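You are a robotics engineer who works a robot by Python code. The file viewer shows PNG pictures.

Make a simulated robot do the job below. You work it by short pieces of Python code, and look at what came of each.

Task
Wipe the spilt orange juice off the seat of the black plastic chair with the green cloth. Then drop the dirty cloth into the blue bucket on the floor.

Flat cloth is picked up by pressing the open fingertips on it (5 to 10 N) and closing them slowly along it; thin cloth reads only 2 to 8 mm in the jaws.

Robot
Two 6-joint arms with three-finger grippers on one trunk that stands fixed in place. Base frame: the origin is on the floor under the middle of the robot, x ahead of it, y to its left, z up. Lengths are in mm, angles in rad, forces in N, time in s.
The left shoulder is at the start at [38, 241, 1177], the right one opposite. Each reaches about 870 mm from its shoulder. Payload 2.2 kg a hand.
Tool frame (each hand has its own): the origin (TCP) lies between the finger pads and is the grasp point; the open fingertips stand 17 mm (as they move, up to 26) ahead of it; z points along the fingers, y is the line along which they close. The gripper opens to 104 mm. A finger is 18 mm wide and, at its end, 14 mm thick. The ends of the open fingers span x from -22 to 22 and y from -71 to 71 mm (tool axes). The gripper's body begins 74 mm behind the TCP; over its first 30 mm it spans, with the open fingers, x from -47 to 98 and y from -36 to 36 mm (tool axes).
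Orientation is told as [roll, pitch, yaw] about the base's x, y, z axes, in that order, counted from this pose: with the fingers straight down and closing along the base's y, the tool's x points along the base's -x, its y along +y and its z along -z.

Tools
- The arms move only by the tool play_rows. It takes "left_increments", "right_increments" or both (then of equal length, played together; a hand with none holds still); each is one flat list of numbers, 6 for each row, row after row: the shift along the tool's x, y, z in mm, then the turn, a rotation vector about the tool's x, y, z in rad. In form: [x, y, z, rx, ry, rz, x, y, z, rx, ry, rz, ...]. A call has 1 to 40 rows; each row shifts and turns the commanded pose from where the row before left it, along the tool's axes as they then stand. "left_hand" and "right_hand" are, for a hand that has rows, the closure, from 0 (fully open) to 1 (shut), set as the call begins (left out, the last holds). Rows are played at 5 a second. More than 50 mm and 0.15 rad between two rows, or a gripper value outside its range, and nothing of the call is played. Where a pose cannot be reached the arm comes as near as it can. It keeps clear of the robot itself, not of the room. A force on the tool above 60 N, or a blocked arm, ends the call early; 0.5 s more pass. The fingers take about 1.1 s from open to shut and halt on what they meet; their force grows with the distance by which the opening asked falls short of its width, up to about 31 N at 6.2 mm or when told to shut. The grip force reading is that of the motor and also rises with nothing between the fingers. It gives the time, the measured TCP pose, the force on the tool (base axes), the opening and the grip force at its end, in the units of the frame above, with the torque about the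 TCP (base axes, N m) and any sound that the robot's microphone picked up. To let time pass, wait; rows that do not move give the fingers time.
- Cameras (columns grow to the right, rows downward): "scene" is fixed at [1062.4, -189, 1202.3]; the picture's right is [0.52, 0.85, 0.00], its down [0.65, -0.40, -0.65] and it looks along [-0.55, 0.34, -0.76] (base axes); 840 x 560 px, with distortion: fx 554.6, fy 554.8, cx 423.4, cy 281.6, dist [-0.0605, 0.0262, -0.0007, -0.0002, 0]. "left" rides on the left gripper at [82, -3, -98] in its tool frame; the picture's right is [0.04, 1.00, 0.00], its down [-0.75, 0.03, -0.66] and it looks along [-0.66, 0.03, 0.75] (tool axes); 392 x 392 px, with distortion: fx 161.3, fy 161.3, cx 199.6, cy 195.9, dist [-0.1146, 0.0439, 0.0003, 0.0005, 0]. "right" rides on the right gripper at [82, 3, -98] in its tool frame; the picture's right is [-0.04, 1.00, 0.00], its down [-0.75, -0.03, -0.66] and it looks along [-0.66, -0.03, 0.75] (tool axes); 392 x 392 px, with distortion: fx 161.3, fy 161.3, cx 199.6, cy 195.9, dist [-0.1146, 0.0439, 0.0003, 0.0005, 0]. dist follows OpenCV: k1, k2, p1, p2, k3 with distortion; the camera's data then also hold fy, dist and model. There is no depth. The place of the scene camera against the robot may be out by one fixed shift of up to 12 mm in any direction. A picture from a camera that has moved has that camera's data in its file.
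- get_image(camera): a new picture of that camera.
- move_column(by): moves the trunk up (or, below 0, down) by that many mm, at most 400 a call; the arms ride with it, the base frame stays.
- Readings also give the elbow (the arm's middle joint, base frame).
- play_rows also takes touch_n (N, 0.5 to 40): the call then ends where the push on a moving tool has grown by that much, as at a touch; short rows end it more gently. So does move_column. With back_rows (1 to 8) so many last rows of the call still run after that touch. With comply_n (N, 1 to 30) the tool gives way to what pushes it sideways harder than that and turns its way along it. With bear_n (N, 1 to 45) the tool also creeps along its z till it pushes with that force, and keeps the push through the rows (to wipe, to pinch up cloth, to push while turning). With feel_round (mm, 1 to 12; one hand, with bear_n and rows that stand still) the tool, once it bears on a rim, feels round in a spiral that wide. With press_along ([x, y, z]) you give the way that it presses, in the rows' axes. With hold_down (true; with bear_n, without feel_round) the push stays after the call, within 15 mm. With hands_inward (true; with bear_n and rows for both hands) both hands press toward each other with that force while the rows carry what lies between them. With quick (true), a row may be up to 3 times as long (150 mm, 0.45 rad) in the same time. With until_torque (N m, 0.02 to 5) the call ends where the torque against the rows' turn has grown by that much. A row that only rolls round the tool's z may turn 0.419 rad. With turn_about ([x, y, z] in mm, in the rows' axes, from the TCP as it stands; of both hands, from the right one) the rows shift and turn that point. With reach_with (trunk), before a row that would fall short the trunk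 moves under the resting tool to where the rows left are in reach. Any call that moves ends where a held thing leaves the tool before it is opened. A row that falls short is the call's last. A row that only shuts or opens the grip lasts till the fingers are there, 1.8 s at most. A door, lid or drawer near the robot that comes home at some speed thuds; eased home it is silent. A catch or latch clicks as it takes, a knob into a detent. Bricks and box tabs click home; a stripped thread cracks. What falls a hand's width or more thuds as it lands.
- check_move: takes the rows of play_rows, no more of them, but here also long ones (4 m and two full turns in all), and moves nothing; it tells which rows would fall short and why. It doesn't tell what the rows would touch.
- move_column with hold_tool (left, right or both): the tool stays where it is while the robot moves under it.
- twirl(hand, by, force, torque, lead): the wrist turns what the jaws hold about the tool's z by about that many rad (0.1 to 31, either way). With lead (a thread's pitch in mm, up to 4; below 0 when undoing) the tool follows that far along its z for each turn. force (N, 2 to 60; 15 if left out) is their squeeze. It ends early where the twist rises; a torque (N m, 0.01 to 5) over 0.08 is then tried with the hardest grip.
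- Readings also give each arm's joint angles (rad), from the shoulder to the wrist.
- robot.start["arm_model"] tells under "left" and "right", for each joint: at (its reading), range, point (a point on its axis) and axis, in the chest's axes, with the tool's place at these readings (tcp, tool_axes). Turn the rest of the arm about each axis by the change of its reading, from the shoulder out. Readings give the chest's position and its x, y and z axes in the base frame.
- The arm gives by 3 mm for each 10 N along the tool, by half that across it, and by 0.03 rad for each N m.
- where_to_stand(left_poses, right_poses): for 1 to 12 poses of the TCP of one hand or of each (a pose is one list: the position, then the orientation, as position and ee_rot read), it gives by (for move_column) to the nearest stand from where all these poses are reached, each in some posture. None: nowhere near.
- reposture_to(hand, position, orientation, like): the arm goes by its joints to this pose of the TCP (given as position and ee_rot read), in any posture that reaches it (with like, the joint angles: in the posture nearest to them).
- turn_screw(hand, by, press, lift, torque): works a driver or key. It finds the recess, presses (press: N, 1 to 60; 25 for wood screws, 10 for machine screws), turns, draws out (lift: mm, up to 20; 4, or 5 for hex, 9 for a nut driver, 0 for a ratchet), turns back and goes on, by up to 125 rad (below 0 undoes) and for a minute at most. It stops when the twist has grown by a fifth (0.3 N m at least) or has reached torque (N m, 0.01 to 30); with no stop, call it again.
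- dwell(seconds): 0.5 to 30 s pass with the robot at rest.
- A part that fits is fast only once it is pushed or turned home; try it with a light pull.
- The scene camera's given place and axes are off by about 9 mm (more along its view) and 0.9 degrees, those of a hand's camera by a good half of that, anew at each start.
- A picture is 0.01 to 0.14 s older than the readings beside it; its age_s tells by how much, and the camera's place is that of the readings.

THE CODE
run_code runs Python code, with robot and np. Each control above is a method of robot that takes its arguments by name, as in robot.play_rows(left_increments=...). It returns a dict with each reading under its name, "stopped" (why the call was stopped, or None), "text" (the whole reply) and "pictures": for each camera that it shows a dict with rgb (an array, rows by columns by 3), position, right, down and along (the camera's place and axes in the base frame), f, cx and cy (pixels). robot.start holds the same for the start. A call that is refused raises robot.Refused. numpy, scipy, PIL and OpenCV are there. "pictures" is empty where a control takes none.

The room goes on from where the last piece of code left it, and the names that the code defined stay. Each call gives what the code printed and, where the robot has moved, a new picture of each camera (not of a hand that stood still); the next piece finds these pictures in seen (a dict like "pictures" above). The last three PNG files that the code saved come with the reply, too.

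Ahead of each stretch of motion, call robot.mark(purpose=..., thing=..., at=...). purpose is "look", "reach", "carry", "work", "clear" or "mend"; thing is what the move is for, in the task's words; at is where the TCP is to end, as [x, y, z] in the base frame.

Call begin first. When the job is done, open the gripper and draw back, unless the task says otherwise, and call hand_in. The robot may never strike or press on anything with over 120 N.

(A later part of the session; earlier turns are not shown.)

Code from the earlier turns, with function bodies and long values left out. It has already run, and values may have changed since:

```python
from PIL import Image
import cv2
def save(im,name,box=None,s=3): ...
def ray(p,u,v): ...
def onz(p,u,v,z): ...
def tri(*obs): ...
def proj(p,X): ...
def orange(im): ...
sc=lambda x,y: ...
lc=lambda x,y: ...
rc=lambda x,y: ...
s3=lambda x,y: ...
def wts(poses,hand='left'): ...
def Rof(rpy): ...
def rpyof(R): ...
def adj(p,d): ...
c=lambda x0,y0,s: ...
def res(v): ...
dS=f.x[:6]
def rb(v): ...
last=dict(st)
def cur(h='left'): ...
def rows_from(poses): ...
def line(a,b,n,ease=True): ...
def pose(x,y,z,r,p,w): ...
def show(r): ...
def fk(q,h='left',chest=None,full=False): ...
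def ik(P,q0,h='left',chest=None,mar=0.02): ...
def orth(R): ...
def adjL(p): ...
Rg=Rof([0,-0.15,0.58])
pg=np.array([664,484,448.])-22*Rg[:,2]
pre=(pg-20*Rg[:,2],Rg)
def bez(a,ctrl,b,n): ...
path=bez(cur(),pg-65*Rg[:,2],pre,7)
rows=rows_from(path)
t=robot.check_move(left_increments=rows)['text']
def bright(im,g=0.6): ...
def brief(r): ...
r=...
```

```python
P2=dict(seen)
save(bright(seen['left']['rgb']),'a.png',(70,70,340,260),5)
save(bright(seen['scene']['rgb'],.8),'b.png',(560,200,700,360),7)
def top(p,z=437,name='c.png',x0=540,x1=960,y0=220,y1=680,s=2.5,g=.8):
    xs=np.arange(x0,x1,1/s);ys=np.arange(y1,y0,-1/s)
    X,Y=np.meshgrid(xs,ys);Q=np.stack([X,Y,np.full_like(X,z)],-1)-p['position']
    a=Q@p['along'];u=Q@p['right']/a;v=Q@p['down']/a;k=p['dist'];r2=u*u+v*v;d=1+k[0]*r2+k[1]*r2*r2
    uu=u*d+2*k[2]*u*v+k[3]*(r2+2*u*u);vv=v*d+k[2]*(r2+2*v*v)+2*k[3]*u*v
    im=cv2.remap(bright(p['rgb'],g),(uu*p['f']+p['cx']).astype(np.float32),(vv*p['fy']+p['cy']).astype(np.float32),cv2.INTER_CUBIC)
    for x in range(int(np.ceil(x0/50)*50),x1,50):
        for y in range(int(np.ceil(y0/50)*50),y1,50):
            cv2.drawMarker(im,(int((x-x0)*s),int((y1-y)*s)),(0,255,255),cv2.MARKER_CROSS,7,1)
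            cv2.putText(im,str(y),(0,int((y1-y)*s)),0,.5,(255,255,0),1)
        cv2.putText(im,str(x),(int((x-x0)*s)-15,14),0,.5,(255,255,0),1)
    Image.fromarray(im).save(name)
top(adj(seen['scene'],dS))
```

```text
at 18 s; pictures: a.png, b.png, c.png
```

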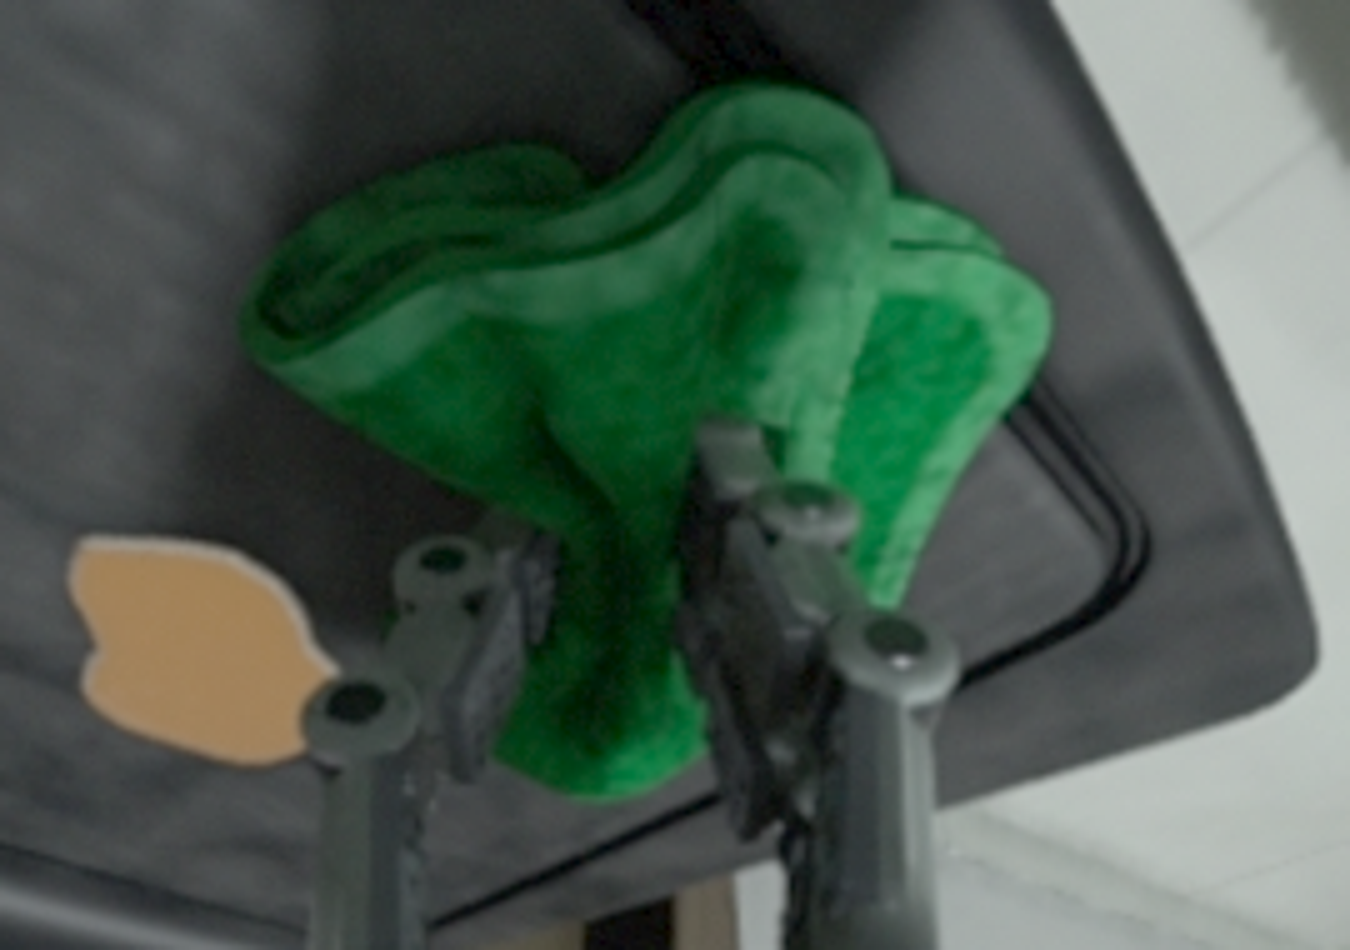

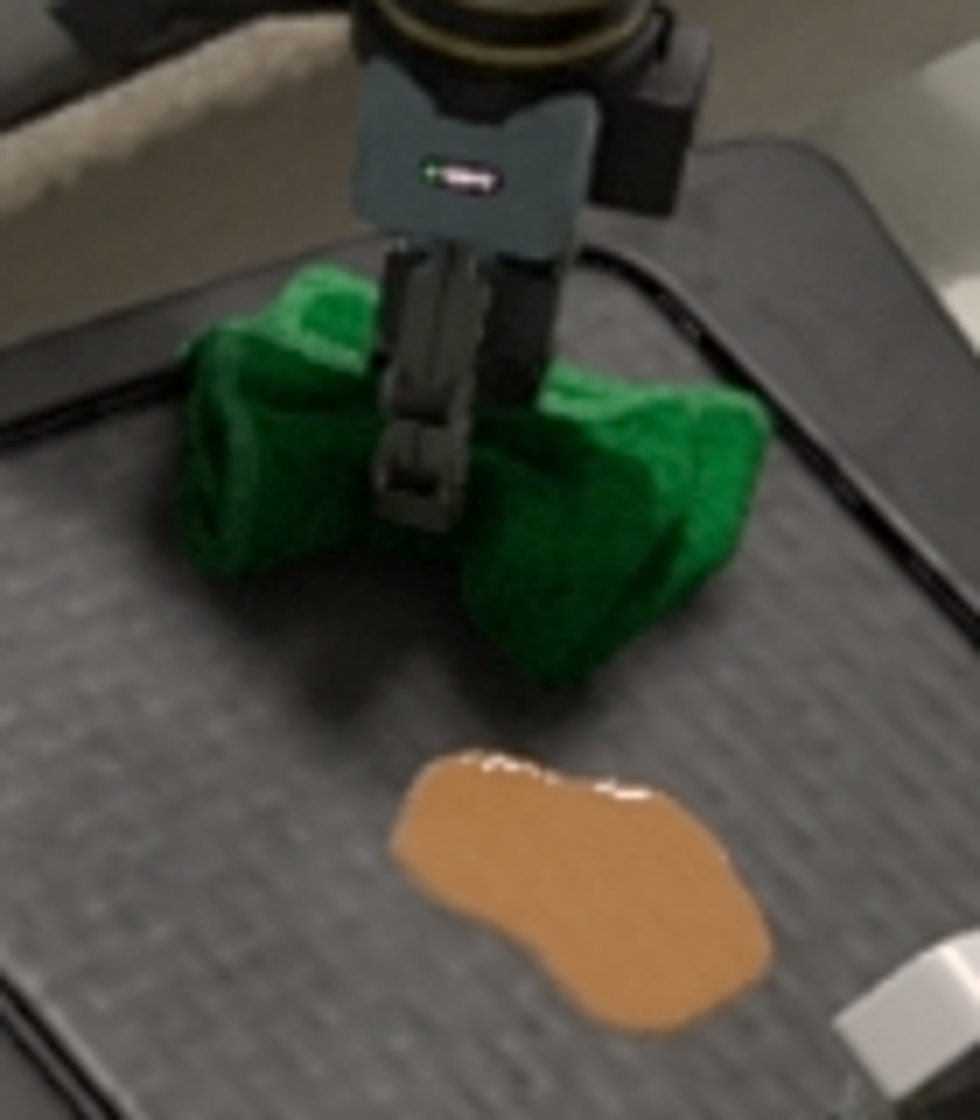

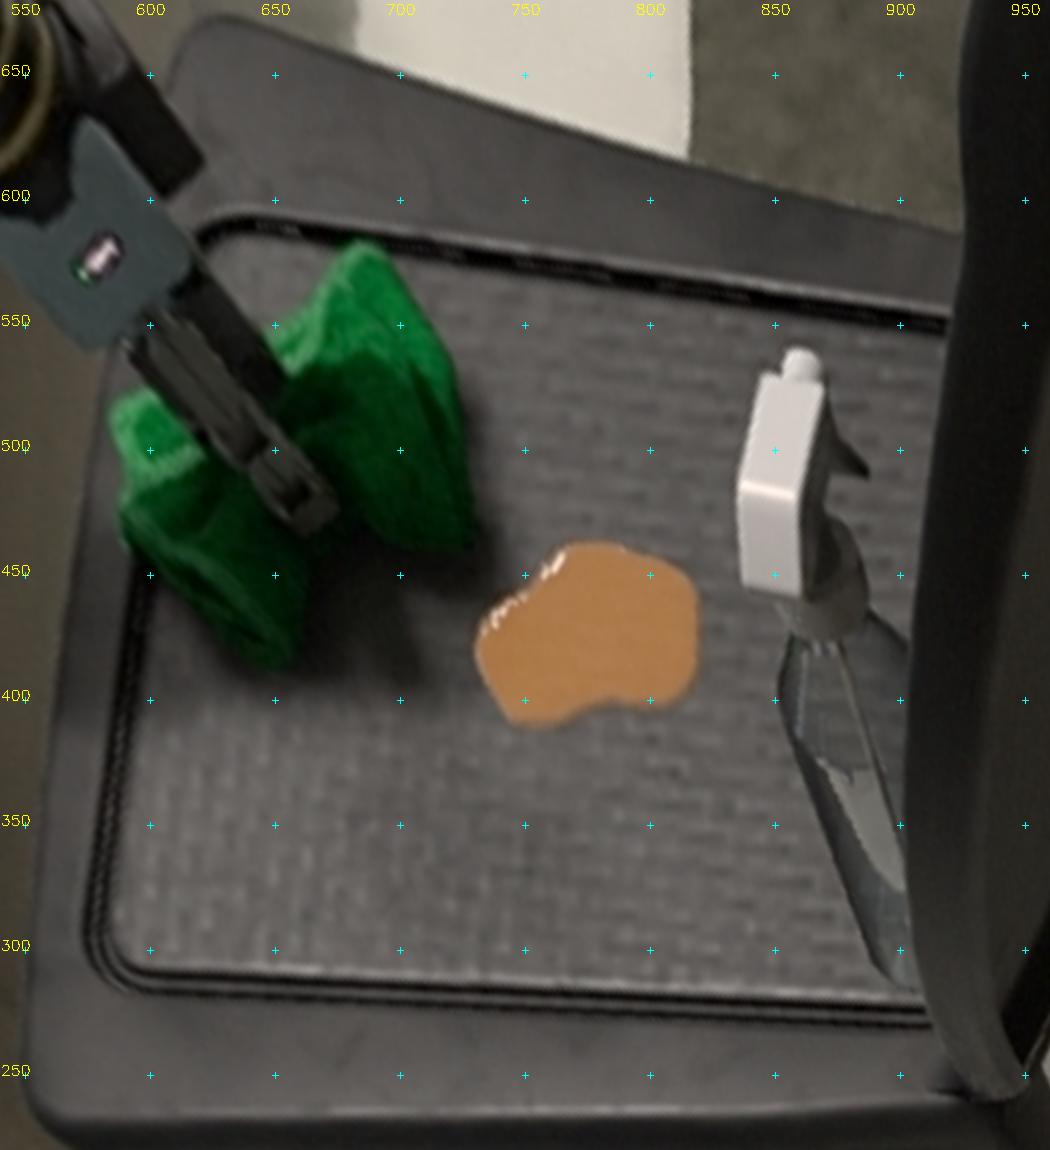

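```python
start=pose(768,503,480,0,-0.21,0.2)
path=bez(cur(),[705,497,525],start,9)
for P in path[::3]+[pose(768,503,474,0,-0.21,0.2),pose(775,375,474,0,-0.21,0.2)]:
    qq,e=ik(P,last['left_joint angles']);print(P[0].round(0),qq,e)
rows=rows_from(path);t=robot.check_move(left_increments=rows+rows_from([start,pose(768,503,472,0,-0.21,0.2),pose(775,375,472,0,-0.21,0.2)]))['text'];print(t)
if 'every row' in t:
    robot.mark(purpose="carry",thing="green cloth",at=[768,503,478])
    r=robot.play_rows(left_increments=rows);show(r)
```

```text
[662. 481. 477.] [ 1.126  0.523  0.     1.346  0.392 -1.869  0.425] 0.0
[688. 489. 496.] [ 1.227  0.509  0.     1.237  0.362 -1.845  0.276] 0.0
[734. 499. 498.] [ 1.393  0.462  0.     0.956  0.293 -1.703  0.029] 0.0
[768. 503. 480.] [ 1.545  0.421  0.     0.629  0.236 -1.51  -0.14 ] 0.0
[768. 503. 474.] [ 1.543  0.42   0.     0.615  0.236 -1.493 -0.142] 0.0
[775. 375. 474.] [ 1.405  0.226  0.     0.942  0.131 -1.655  0.059] 0.0
every row is in reach
stopped None
clock 20.6
left_position [768.1, 503.0, 479.0]
left_ee_rot [-0.004, -0.205, 0.214]
left_ft_force [-1.3, -0.4, 3.7]
left_ft_torque [0.02, 0.07, 0.26]
left_width 17.2
left_gripper_force 27.1
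left_joint angles [1.55, 0.421, 0.0, 0.618, 0.234, -1.506, -0.129]
left_elbow [431.5, 379.4, 673.0]
right_position [401.1, -240.9, 351.7]
chest position [122.7, 0.6, 808.2]
trunk travel left (down, up) [0.0, 742.0]
at 21 s; pictures: scene, left
```

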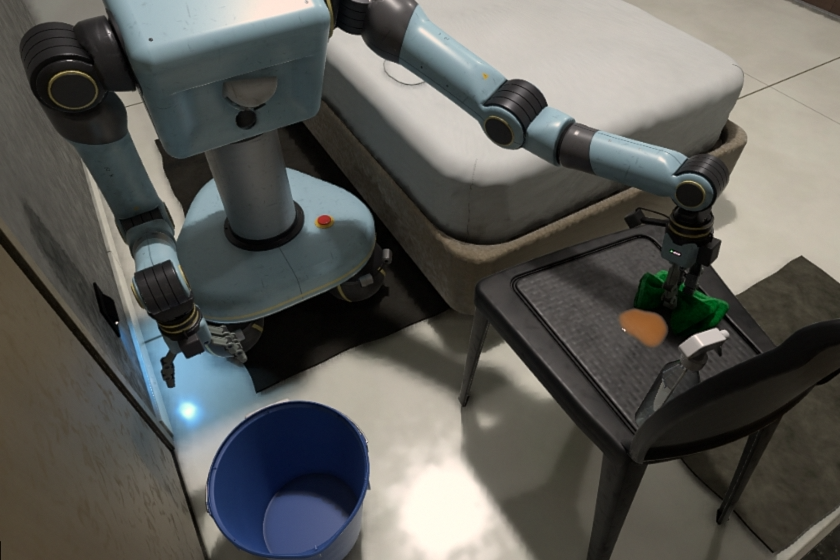

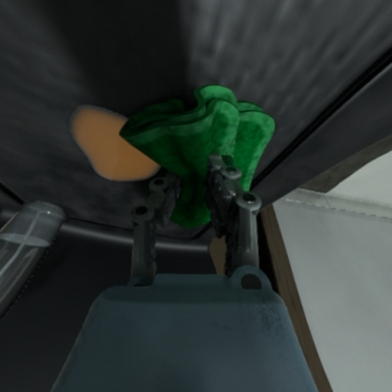

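```python
def wipe(way,step=6,N=7,pre=1):
    p,R=cur();rows=[0.]*6*pre;a=p[:2].copy()
    for w in way:
        w=np.array(w,float);d=w-a;n=int(np.ceil(np.linalg.norm(d)/step))
        rows+=([float(x) for x in R.T@np.r_[d/n,0]]+[0.,0.,0.])*n;a=w
    print(len(rows)//6,'rows')
    r=robot.play_rows(left_increments=rows,bear_n=N,press_along=[float(x) for x in R.T@[0,0,-1.]]);show(r);return r
robot.mark(purpose="work",thing="spilt orange juice",at=[776,372,476])
r=wipe([(776,372)])
```

```text
23 rows
stopped None
clock 25.6
left_position [775.4, 374.2, 477.9]
left_ee_rot [0.004, -0.21, 0.211]
left_ft_force [-0.8, 3.2, 6.5]
left_ft_torque [0.12, 0.08, 0.21]
left_width 17.2
left_gripper_force 26.8
left_joint angles [1.407, 0.225, 0.0, 0.949, 0.124, -1.667, 0.072]
left_elbow [425.5, 321.5, 619.6]
right_position [401.0, -240.9, 351.8]
chest position [122.6, 0.6, 808.1]
trunk travel left (down, up) [0.0, 742.0]
at 26 s; pictures: scene, left
```

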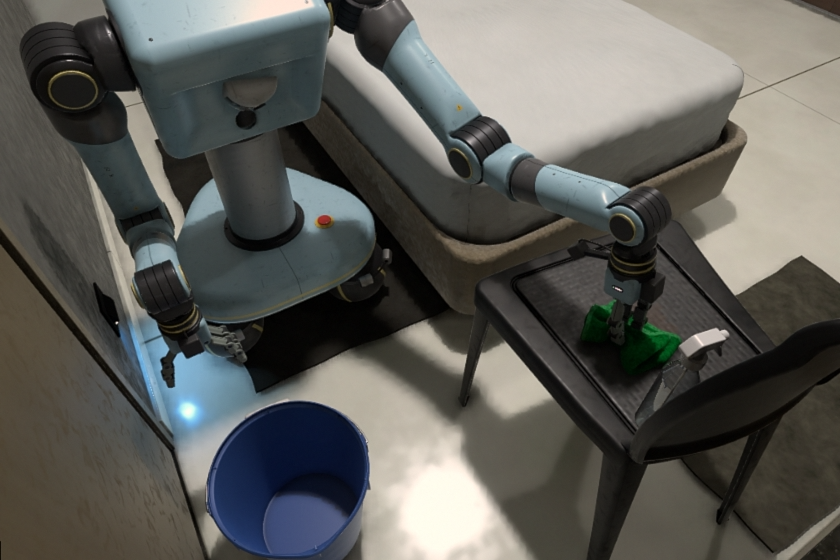

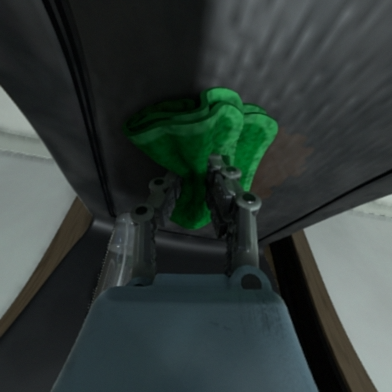

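```python
P3=dict(seen)
save(bright(seen['left']['rgb']),'a.png',(70,60,360,270),4)
top(adjL(seen['left']),name='b.png',x0=640,x1=920,y0=280,y1=560,s=3,g=.7)
top(adj(seen['scene'],dS),x0=640,x1=920,y0=280,y1=560,s=3,g=.7)
```

```text
at 26 s; pictures: a.png, b.png, c.png
```

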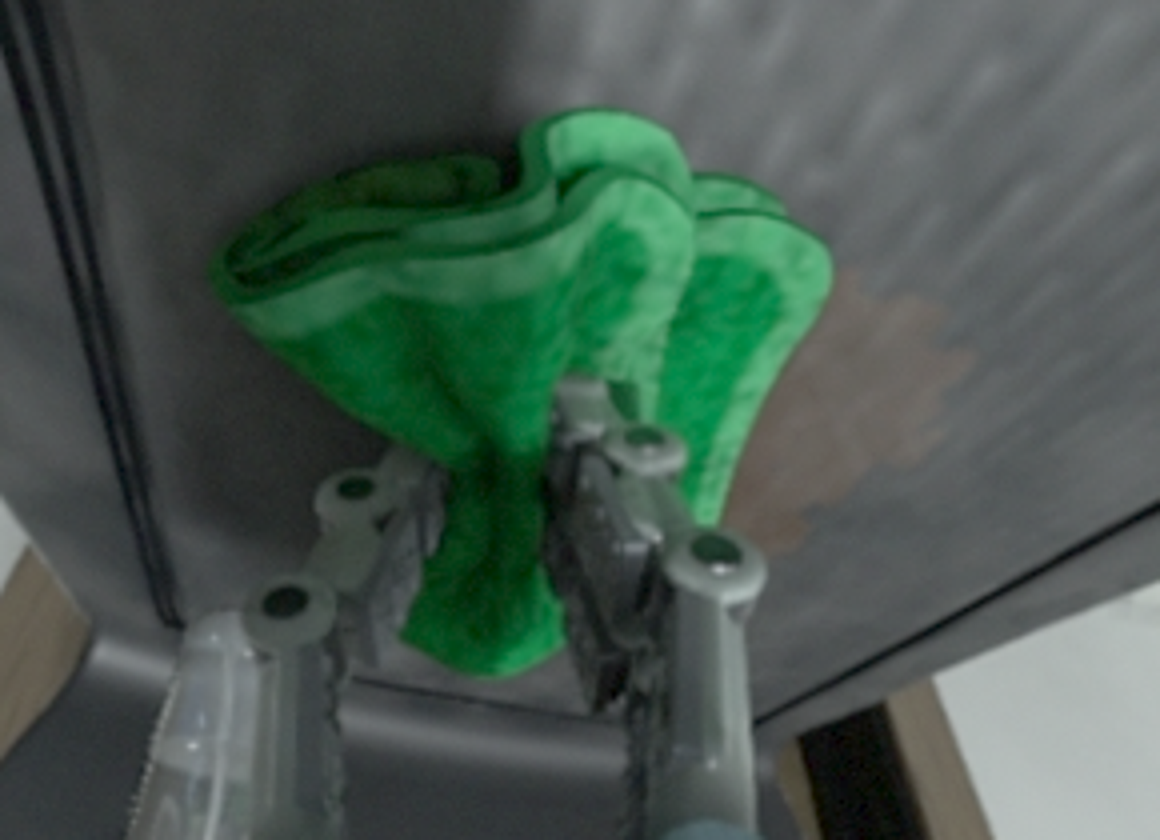

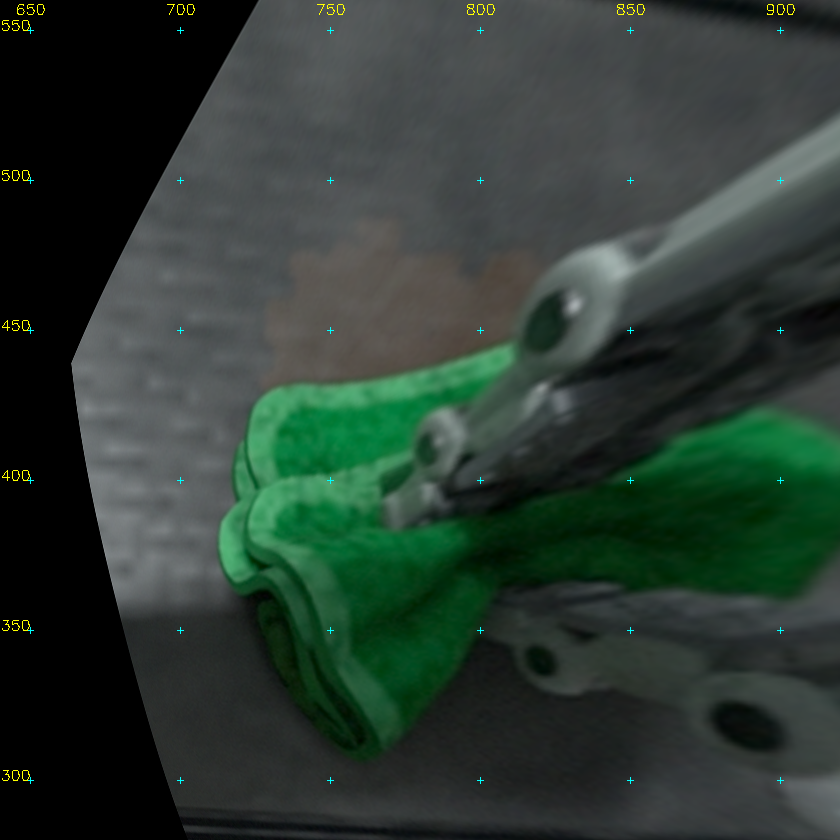

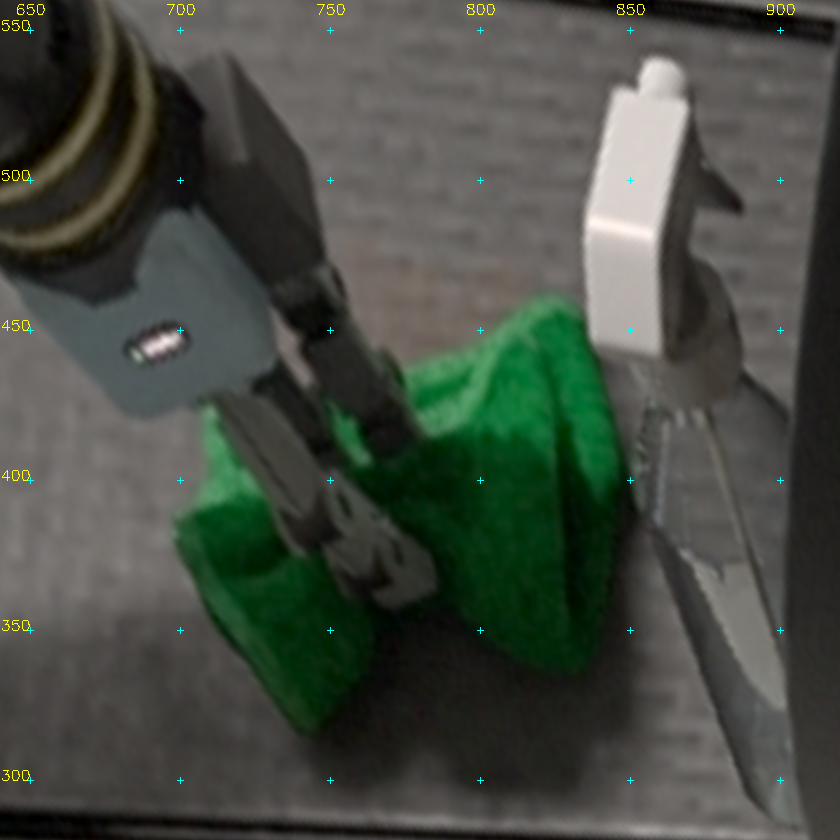

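```python
p,R=cur()
for w in [(765,520),(770,520),(790,490),(800,470),(795,480)]:
    print(w,ik((np.r_[w,476],R),last['left_joint angles']), robot.check_move(left_increments=rows_from([(p,R),(np.r_[w,476],R)]))['text'])
robot.mark(purpose="work",thing="spilt orange juice",at=[765,517,477])
r=wipe([(775,440),(765,517)],N=9,pre=0)
P4=dict(seen)
```

```text
(765, 520) (array([ 1.57 ,  0.441,  0.   ,  0.562,  0.235, -1.471, -0.161]), 0.0) every row is in reach
(770, 520) (array([ 1.614,  0.434,  0.   ,  0.482,  0.216, -1.433, -0.172]), 0.0) every row is in reach
(790, 490) (array([ 1.731,  0.371,  0.   ,  0.279,  0.146, -1.331, -0.149]), 0.0) every row is in reach
(800, 470) (array([ 1.783,  0.336,  0.   ,  0.184,  0.113, -1.278, -0.124]), 1.1) every row is in reach
(795, 480) (array([ 1.782,  0.352,  0.   ,  0.184,  0.122, -1.281, -0.141]), 0.2) every row is in reach
24 rows
stopped None
clock 30.9
left_position [766.1, 514.0, 475.6]
left_ee_rot [-0.008, -0.209, 0.212]
left_ft_force [-0.3, -3.8, 9.9]
left_ft_torque [-0.04, 0.09, 0.23]
left_width 17.2
left_gripper_force 26.5
left_joint angles [1.569, 0.438, 0.0, 0.569, 0.243, -1.478, -0.154]
left_elbow [427.3, 385.7, 676.4]
right_position [401.0, -241.1, 351.8]
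chest position [121.7, -0.8, 809.2]
trunk travel left (down, up) [0.0, 742.0]
at 31 s; pictures: scene, left
```

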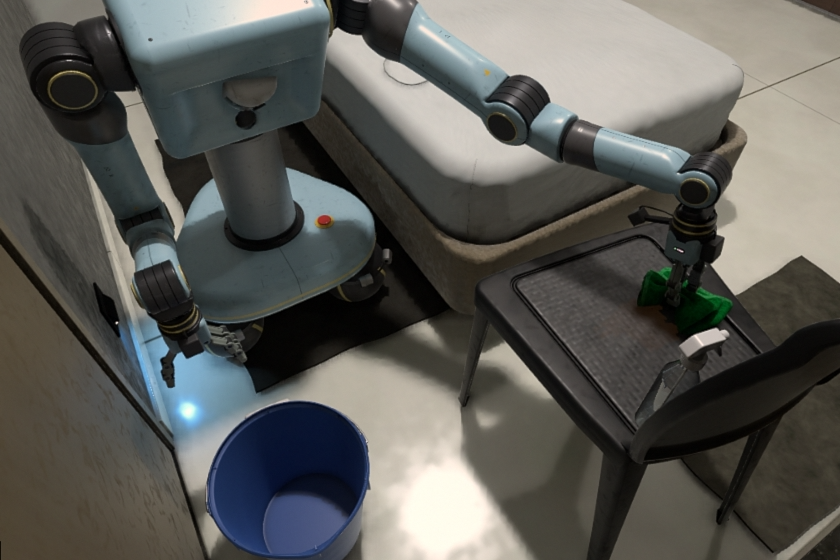

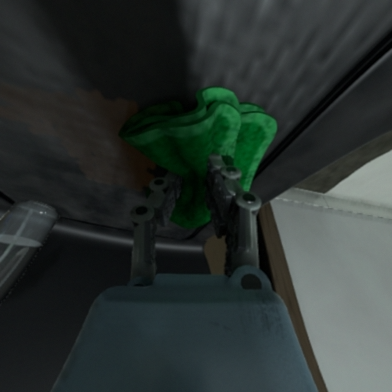

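```python
P4=dict(seen)
def maps():
    save(bright(seen['left']['rgb']),'a.png',(0,20,392,280),3)
    top(adjL(seen['left']),name='b.png',x0=640,x1=920,y0=280,y1=560,s=3,g=.7)
    top(adj(seen['scene'],dS),x0=640,x1=920,y0=280,y1=560,s=3,g=.7)
maps()
```

```text
at 31 s; pictures: a.png, b.png, c.png
```

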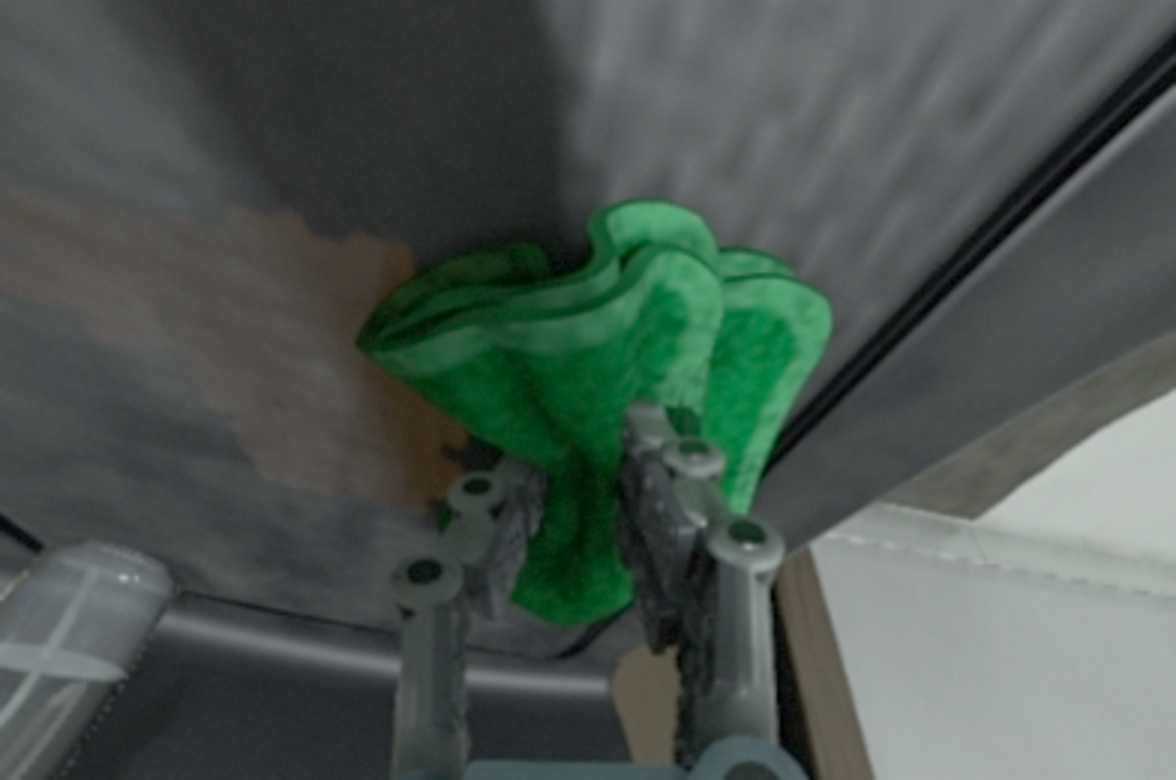

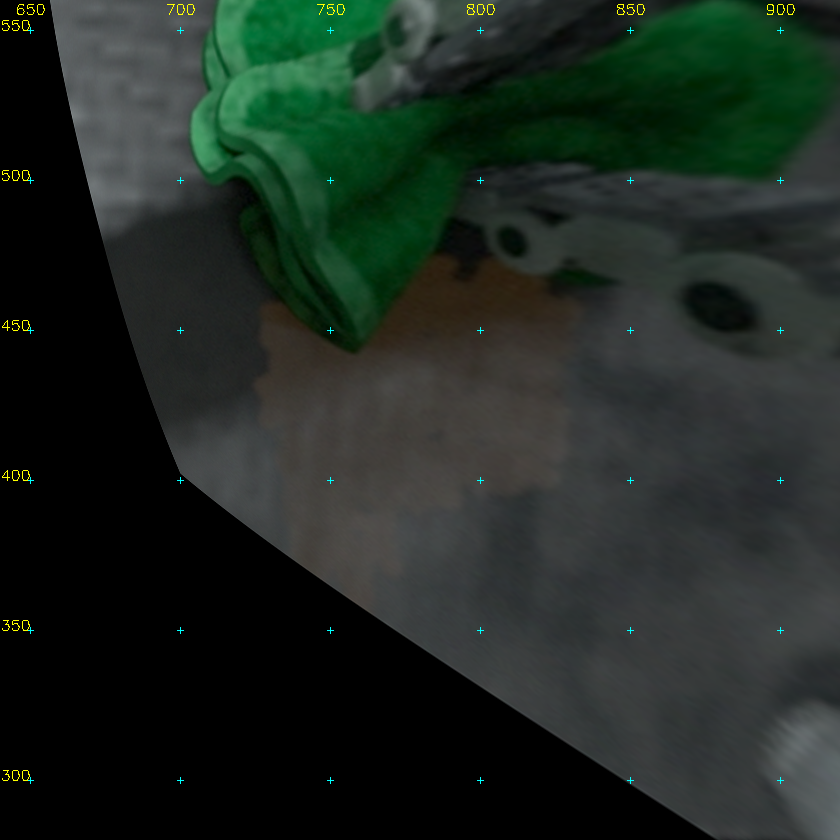

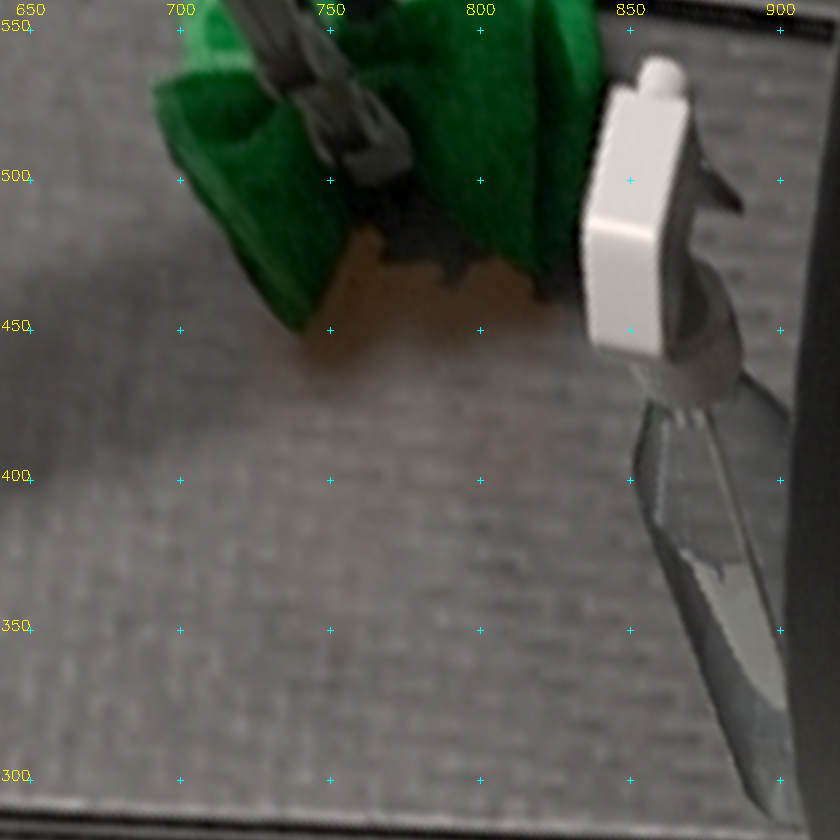

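```python
def warp(p,z=437,x0=640,x1=920,y0=280,y1=560,s=3):
    xs=np.arange(x0,x1,1/s);ys=np.arange(y1,y0,-1/s)
    X,Y=np.meshgrid(xs,ys);Q=np.stack([X,Y,np.full_like(X,z)],-1)-p['position']
    a=Q@p['along'];u=Q@p['right']/a;v=Q@p['down']/a;k=p['dist'];r2=u*u+v*v;d=1+k[0]*r2+k[1]*r2*r2
    uu=u*d+2*k[2]*u*v+k[3]*(r2+2*u*u);vv=v*d+k[2]*(r2+2*v*v)+2*k[3]*u*v
    return cv2.remap(p['rgb'].astype(np.float32),(uu*p['f']+p['cx']).astype(np.float32),(vv*p['fy']+p['cy']).astype(np.float32),cv2.INTER_LINEAR)
def tint(p,lo=-6,hi=24,s=2):
    w=warp(p,s=s);d=cv2.GaussianBlur(w[...,0]-w[...,2],(0,0),2)
    im=cv2.applyColorMap(np.clip((d-lo)/(hi-lo)*255,0,255).astype(np.uint8),cv2.COLORMAP_TURBO)[...,::-1].copy()
    im[(w[...,1]-w[...,0])>12]=0
    for x in range(650,920,50):
        for y in range(300,560,50):
            cv2.drawMarker(im,(int((x-640)*s),int((560-y)*s)),(255,255,255),cv2.MARKER_CROSS,7,1)
            cv2.putText(im,str(y),(0,int((560-y)*s)),0,.45,(255,255,255),1)
        cv2.putText(im,str(x),(int((x-640)*s)-15,12),0,.45,(255,255,255),1)
    return im
def avg(cam,n=4):
    ps=[robot.get_image(camera=cam)['pictures'][cam] for i in range(n)]
    p=dict(ps[0]);p['rgb']=np.mean([q['rgb'] for q in ps],0);return p
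A4s=avg('scene');A4l=avg('left')
Image.fromarray(np.vstack([np.hstack([tint(adj(P3['scene'],dS)),tint(adjL(P3['left']))]),np.hstack([tint(adj(A4s,dS)),tint(adjL(A4l))])])).save('t.png')
```

```text
at 31 s; pictures: t.png
```

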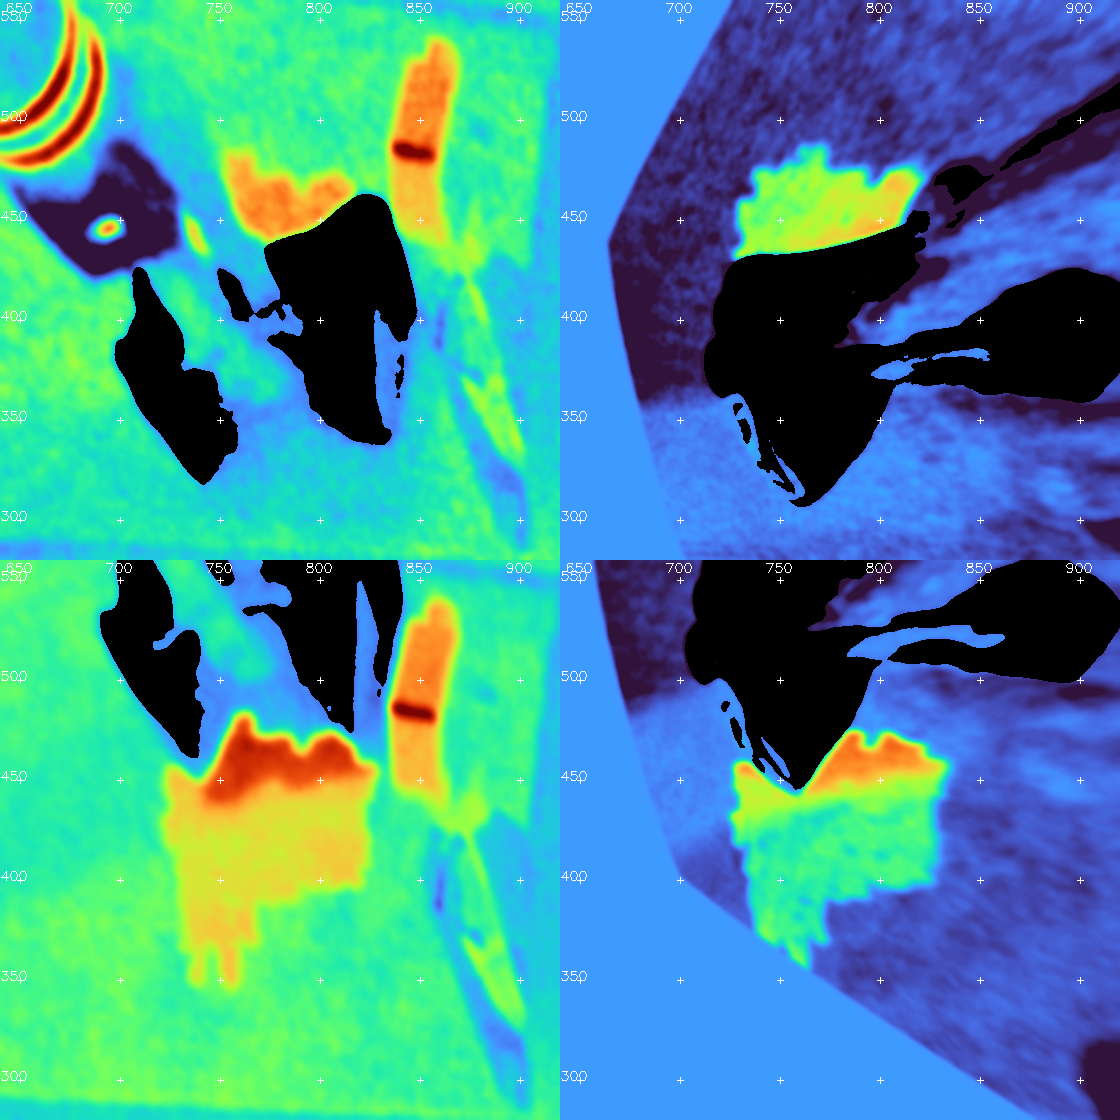

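```python
robot.mark(purpose="work",thing="spilt orange juice",at=[778,503,476])
r=wipe([(755,470),(755,338),(778,345),(790,380),(790,465),(778,505)],step=10,N=10,pre=0)
A5s=avg('scene');A5l=avg('left')
Image.fromarray(np.vstack([np.hstack([tint(adj(A5s,dS)),tint(adjL(A5l))])])).save('t.png')
```

```text
40 rows
stopped None
clock 39.3
left_position [778.6, 504.0, 476.4]
left_ee_rot [-0.008, -0.211, 0.212]
left_ft_force [0.3, -4.5, 11.0]
left_ft_torque [-0.05, 0.08, 0.25]
left_width 17.2
left_gripper_force 27.2
left_joint angles [1.651, 0.408, 0.0, 0.422, 0.201, -1.405, -0.162]
left_elbow [440.8, 378.1, 703.1]
right_position [401.1, -241.0, 351.8]
chest position [121.6, -0.8, 809.2]
trunk travel left (down, up) [0.0, 742.0]
at 39 s; pictures: scene, left, t.png
```

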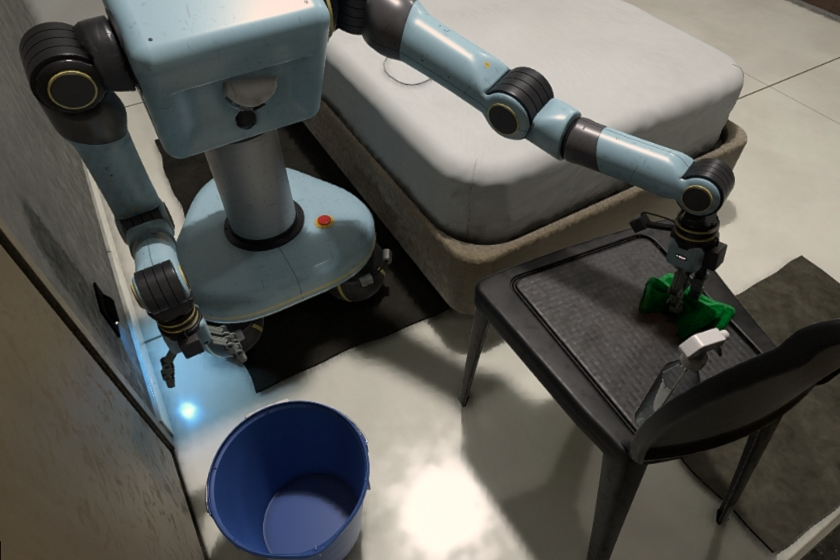

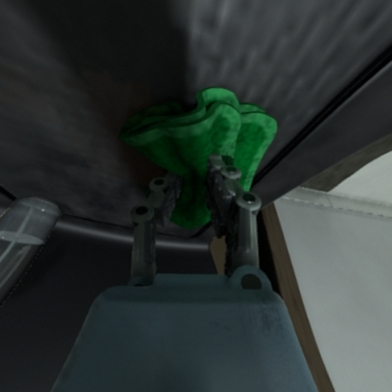

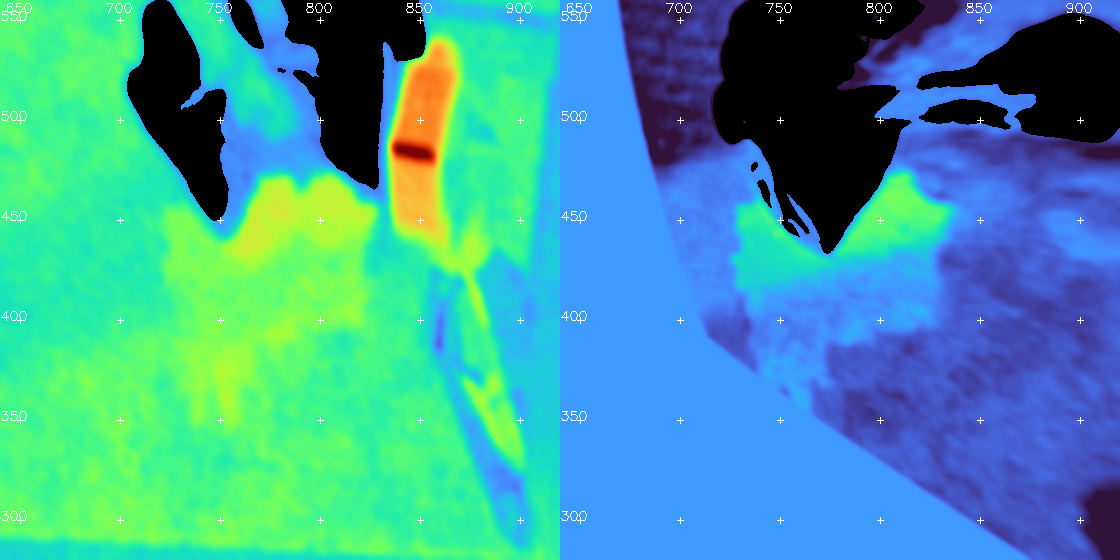

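```python
robot.mark(purpose="work",thing="spilt orange juice",at=[778,503,476])
r=wipe([(758,480),(758,340),(778,345),(788,380),(788,465),(778,505)],step=10,N=10,pre=0)
A6s=avg('scene');A6l=avg('left')
Image.fromarray(np.vstack([np.hstack([tint(adj(A6s,dS),-3,15),tint(adjL(A6l),-9,9)])])).save('t.png')
```

```text
39 rows
stopped None
clock 47.5
left_position [777.4, 504.6, 477.0]
left_ee_rot [-0.008, -0.211, 0.212]
left_ft_force [1.8, -3.0, 9.6]
left_ft_torque [-0.09, 0.04, 0.25]
left_width 17.2
left_gripper_force 26.9
left_joint angles [1.625, 0.412, 0.0, 0.473, 0.211, -1.429, -0.154]
left_elbow [439.5, 377.4, 692.3]
right_position [401.1, -240.9, 351.6]
chest position [121.8, -0.7, 809.2]
trunk travel left (down, up) [0.0, 742.0]
at 48 s; pictures: scene, t.png
```

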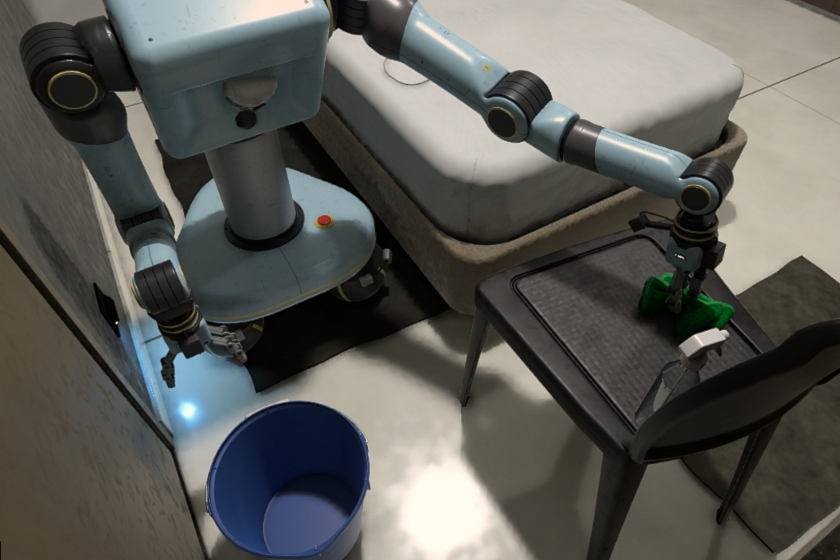

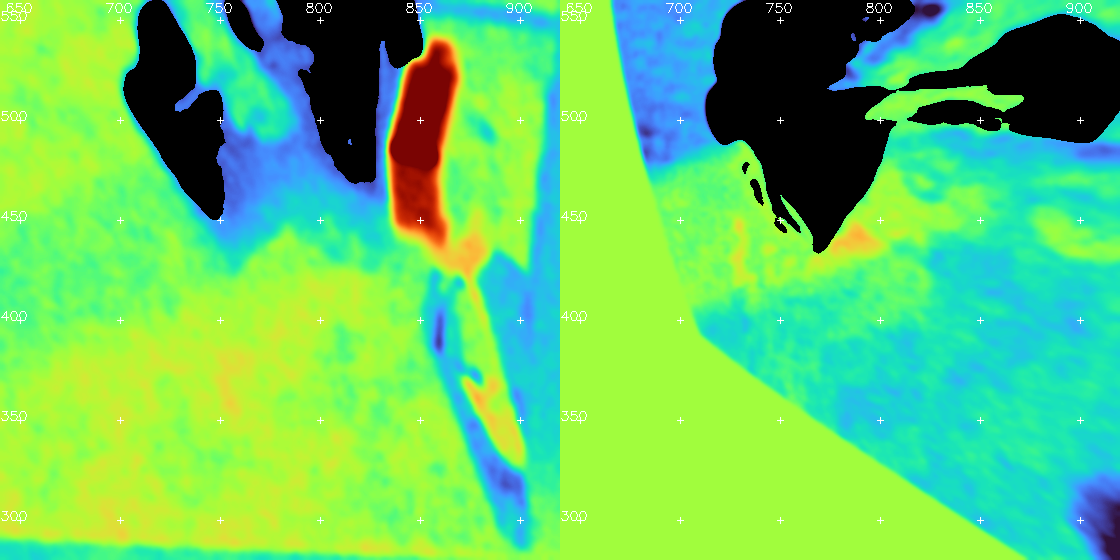

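```python
robot.mark(purpose="work",thing="spilt orange juice",at=[778,503,476])
r=wipe([(762,478),(760,342),(778,347),(786,380),(786,465),(778,505)],step=10,N=10,pre=0)
A7s=avg('scene');A7l=avg('left')
def dmap(a,b,s=2):
    wa=warp(a,s=s);wb=warp(b,s=s);d=cv2.GaussianBlur((wa[...,0]-wa[...,2])-(wb[...,0]-wb[...,2]),(0,0),3)
    return cv2.applyColorMap(np.clip((d+4)/8*255,0,255).astype(np.uint8),cv2.COLORMAP_TURBO)[...,::-1]
Image.fromarray(np.vstack([np.hstack([tint(adj(A7s,dS),-3,15),tint(adjL(A7l),-9,9)]),np.hstack([dmap(adj(A6s,dS),adj(A7s,dS)),dmap(adjL(A6l),adjL(A7l))])])).save('t.png')
```

```text
38 rows
stopped None
clock 55.5
left_position [777.7, 505.0, 477.2]
left_ee_rot [-0.008, -0.209, 0.212]
left_ft_force [0.6, -3.3, 8.9]
left_ft_torque [-0.03, 0.09, 0.25]
left_width 17.2
left_gripper_force 26.5
left_joint angles [1.637, 0.412, 0.0, 0.45, 0.208, -1.419, -0.159]
left_elbow [439.4, 376.6, 697.4]
right_position [401.1, -240.9, 351.7]
chest position [121.8, -0.7, 809.2]
trunk travel left (down, up) [0.0, 742.0]
at 56 s; pictures: scene, t.png
```

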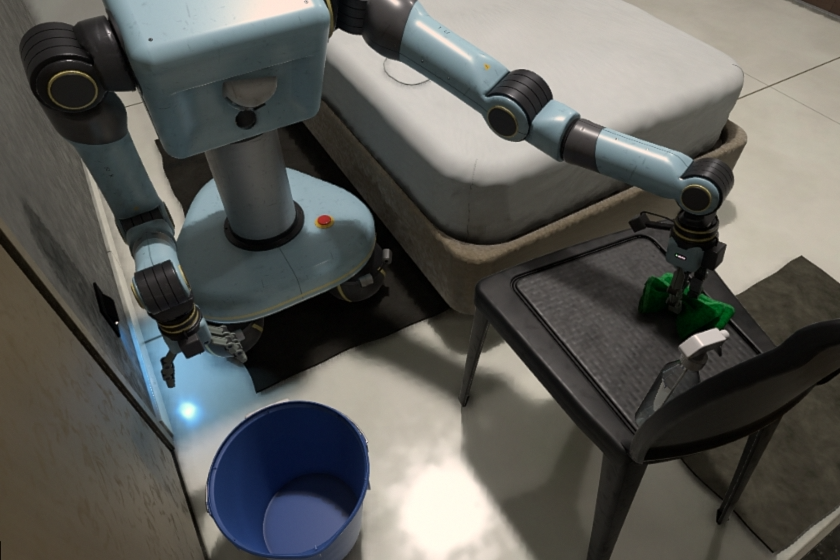

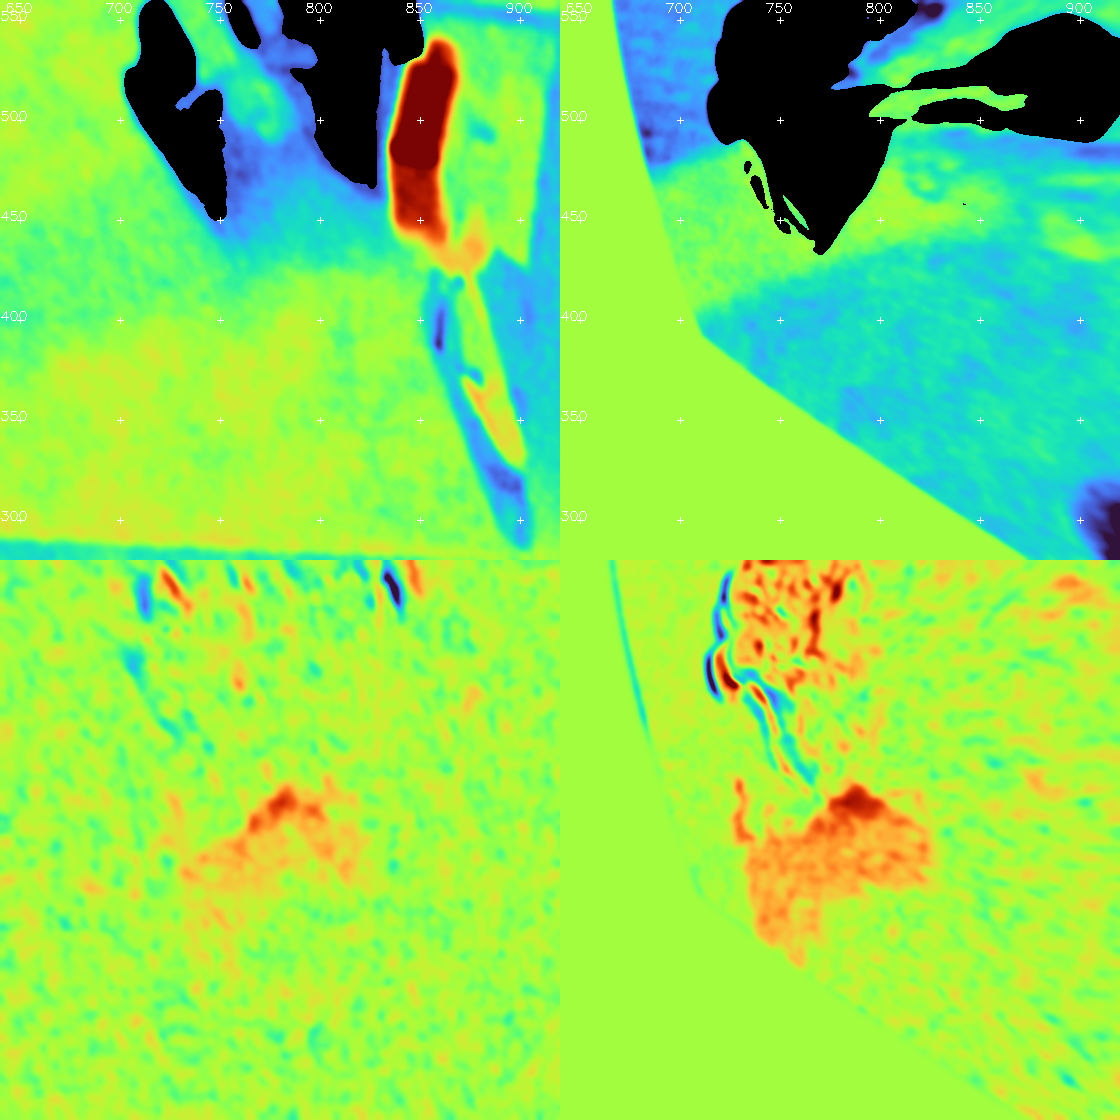

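```python
q0=np.array(last['left_joint angles'])
up=pose(725,445,560,0,-0.3,0.1)
qu,e=ik(up,q0);print(qu,e)
for P in [(630,-150,385,0,-1.0,-1.7),(630,-160,385,0,-1.05,-1.7),(625,-140,375,0,-0.95,-1.7),(625,-150,400,0,-1.05,-1.75),(625,-160,400,0,-1.15,-1.7)]:
    G=pose(*P);qg,e=ik(G,[1.3,-0.3,0,0.4,1,-1.1,-1.5])
    path=[cur(),up]+[(lambda t:(t[0],orth(t[1])))(fk(qu+(qg-qu)*s)) for s in np.linspace(0,1,16)[1:]]
    print(P,qg,e,robot.check_move(left_increments=rows_from(path))['text'])
for P in path: print(P[0].round(0),rpyof(P[1]).round(2))
```

```text
[ 1.314  0.451  0.     1.309  0.375 -1.853 -0.031] 0.0
(630, -150, 385, 0, -1.0, -1.7) [ 1.128 -0.372  0.     0.793  0.71  -1.406 -1.588] 0.0 left hand would fall short: row 16 (row 16: the arm would meet the robot's body; short by 34.0 mm and 0.087 rad; no clear posture reaches the last pose from here; with reach_with the robot looks for a place from which the rows are in reach)
(630, -160, 385, 0, -1.05, -1.7) [ 1.15  -0.372  0.     0.724  0.773 -1.369 -1.626] 0.0 left hand would fall short: row 16 (row 16: the arm would meet the robot's body; short by 33.0 mm and 0.087 rad; no clear posture reaches the last pose from here; with reach_with the robot looks for a place from which the rows are in reach)
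(625, -140, 375, 0, -0.95, -1.7) [ 1.095 -0.372  0.     0.846  0.65  -1.428 -1.573] 0.0 left hand would fall short: row 16 (row 16: the arm would meet the robot's body; short by 38.0 mm and 0.105 rad; no clear posture reaches the last pose from here; with reach_with the robot looks for a place from which the rows are in reach)
(625, -150, 400, 0, -1.05, -1.75) [ 1.14  -0.365  0.     0.795  0.766 -1.461 -1.612] 0.0 left hand would fall short: row 16 (row 16: the arm would meet the robot's body; short by 27.0 mm and 0.07 rad; no clear posture reaches the last pose from here; with reach_with the robot looks for a place from which the rows are in reach)
(625, -160, 400, 0, -1.15, -1.7) [ 1.119 -0.36   0.     0.77   0.873 -1.399 -1.643] 0.0 left hand would fall short: row 16 (row 16: the arm would meet the robot's body; short by 20.0 mm and 0.052 rad; no clear posture reaches the last pose from here; with reach_with the robot looks for a place from which the rows are in reach)
[778. 505. 477.] [-0.01 -0.21  0.21]
[725. 445. 560.] [ 0.  -0.3  0.1]
[733. 409. 536.] [-0.04 -0.29 -0.04]
[739. 372. 513.] [-0.09 -0.29 -0.17]
[743. 333. 492.] [-0.14 -0.31 -0.3 ]
[744. 293. 472.] [-0.18 -0.33 -0.42]
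[743. 252. 455.] [-0.22 -0.38 -0.54]
[740. 211. 439.] [-0.26 -0.43 -0.65]
[735. 169. 426.] [-0.29 -0.49 -0.76]
[727. 126. 414.] [-0.31 -0.56 -0.86]
[718.  84. 405.] [-0.32 -0.64 -0.96]
[706.  42. 399.] [-0.32 -0.73 -1.06]
[693.   0. 394.] [-0.3  -0.81 -1.16]
[678. -41. 392.] [-0.27 -0.9  -1.27]
[662. -81. 392.] [-0.22 -0.99 -1.38]
[ 644. -121.  395.] [-0.13 -1.07 -1.52]
[ 625. -160.  399.] [-0.   -1.15 -1.7 ]
at 56 s; pictures: scene
```

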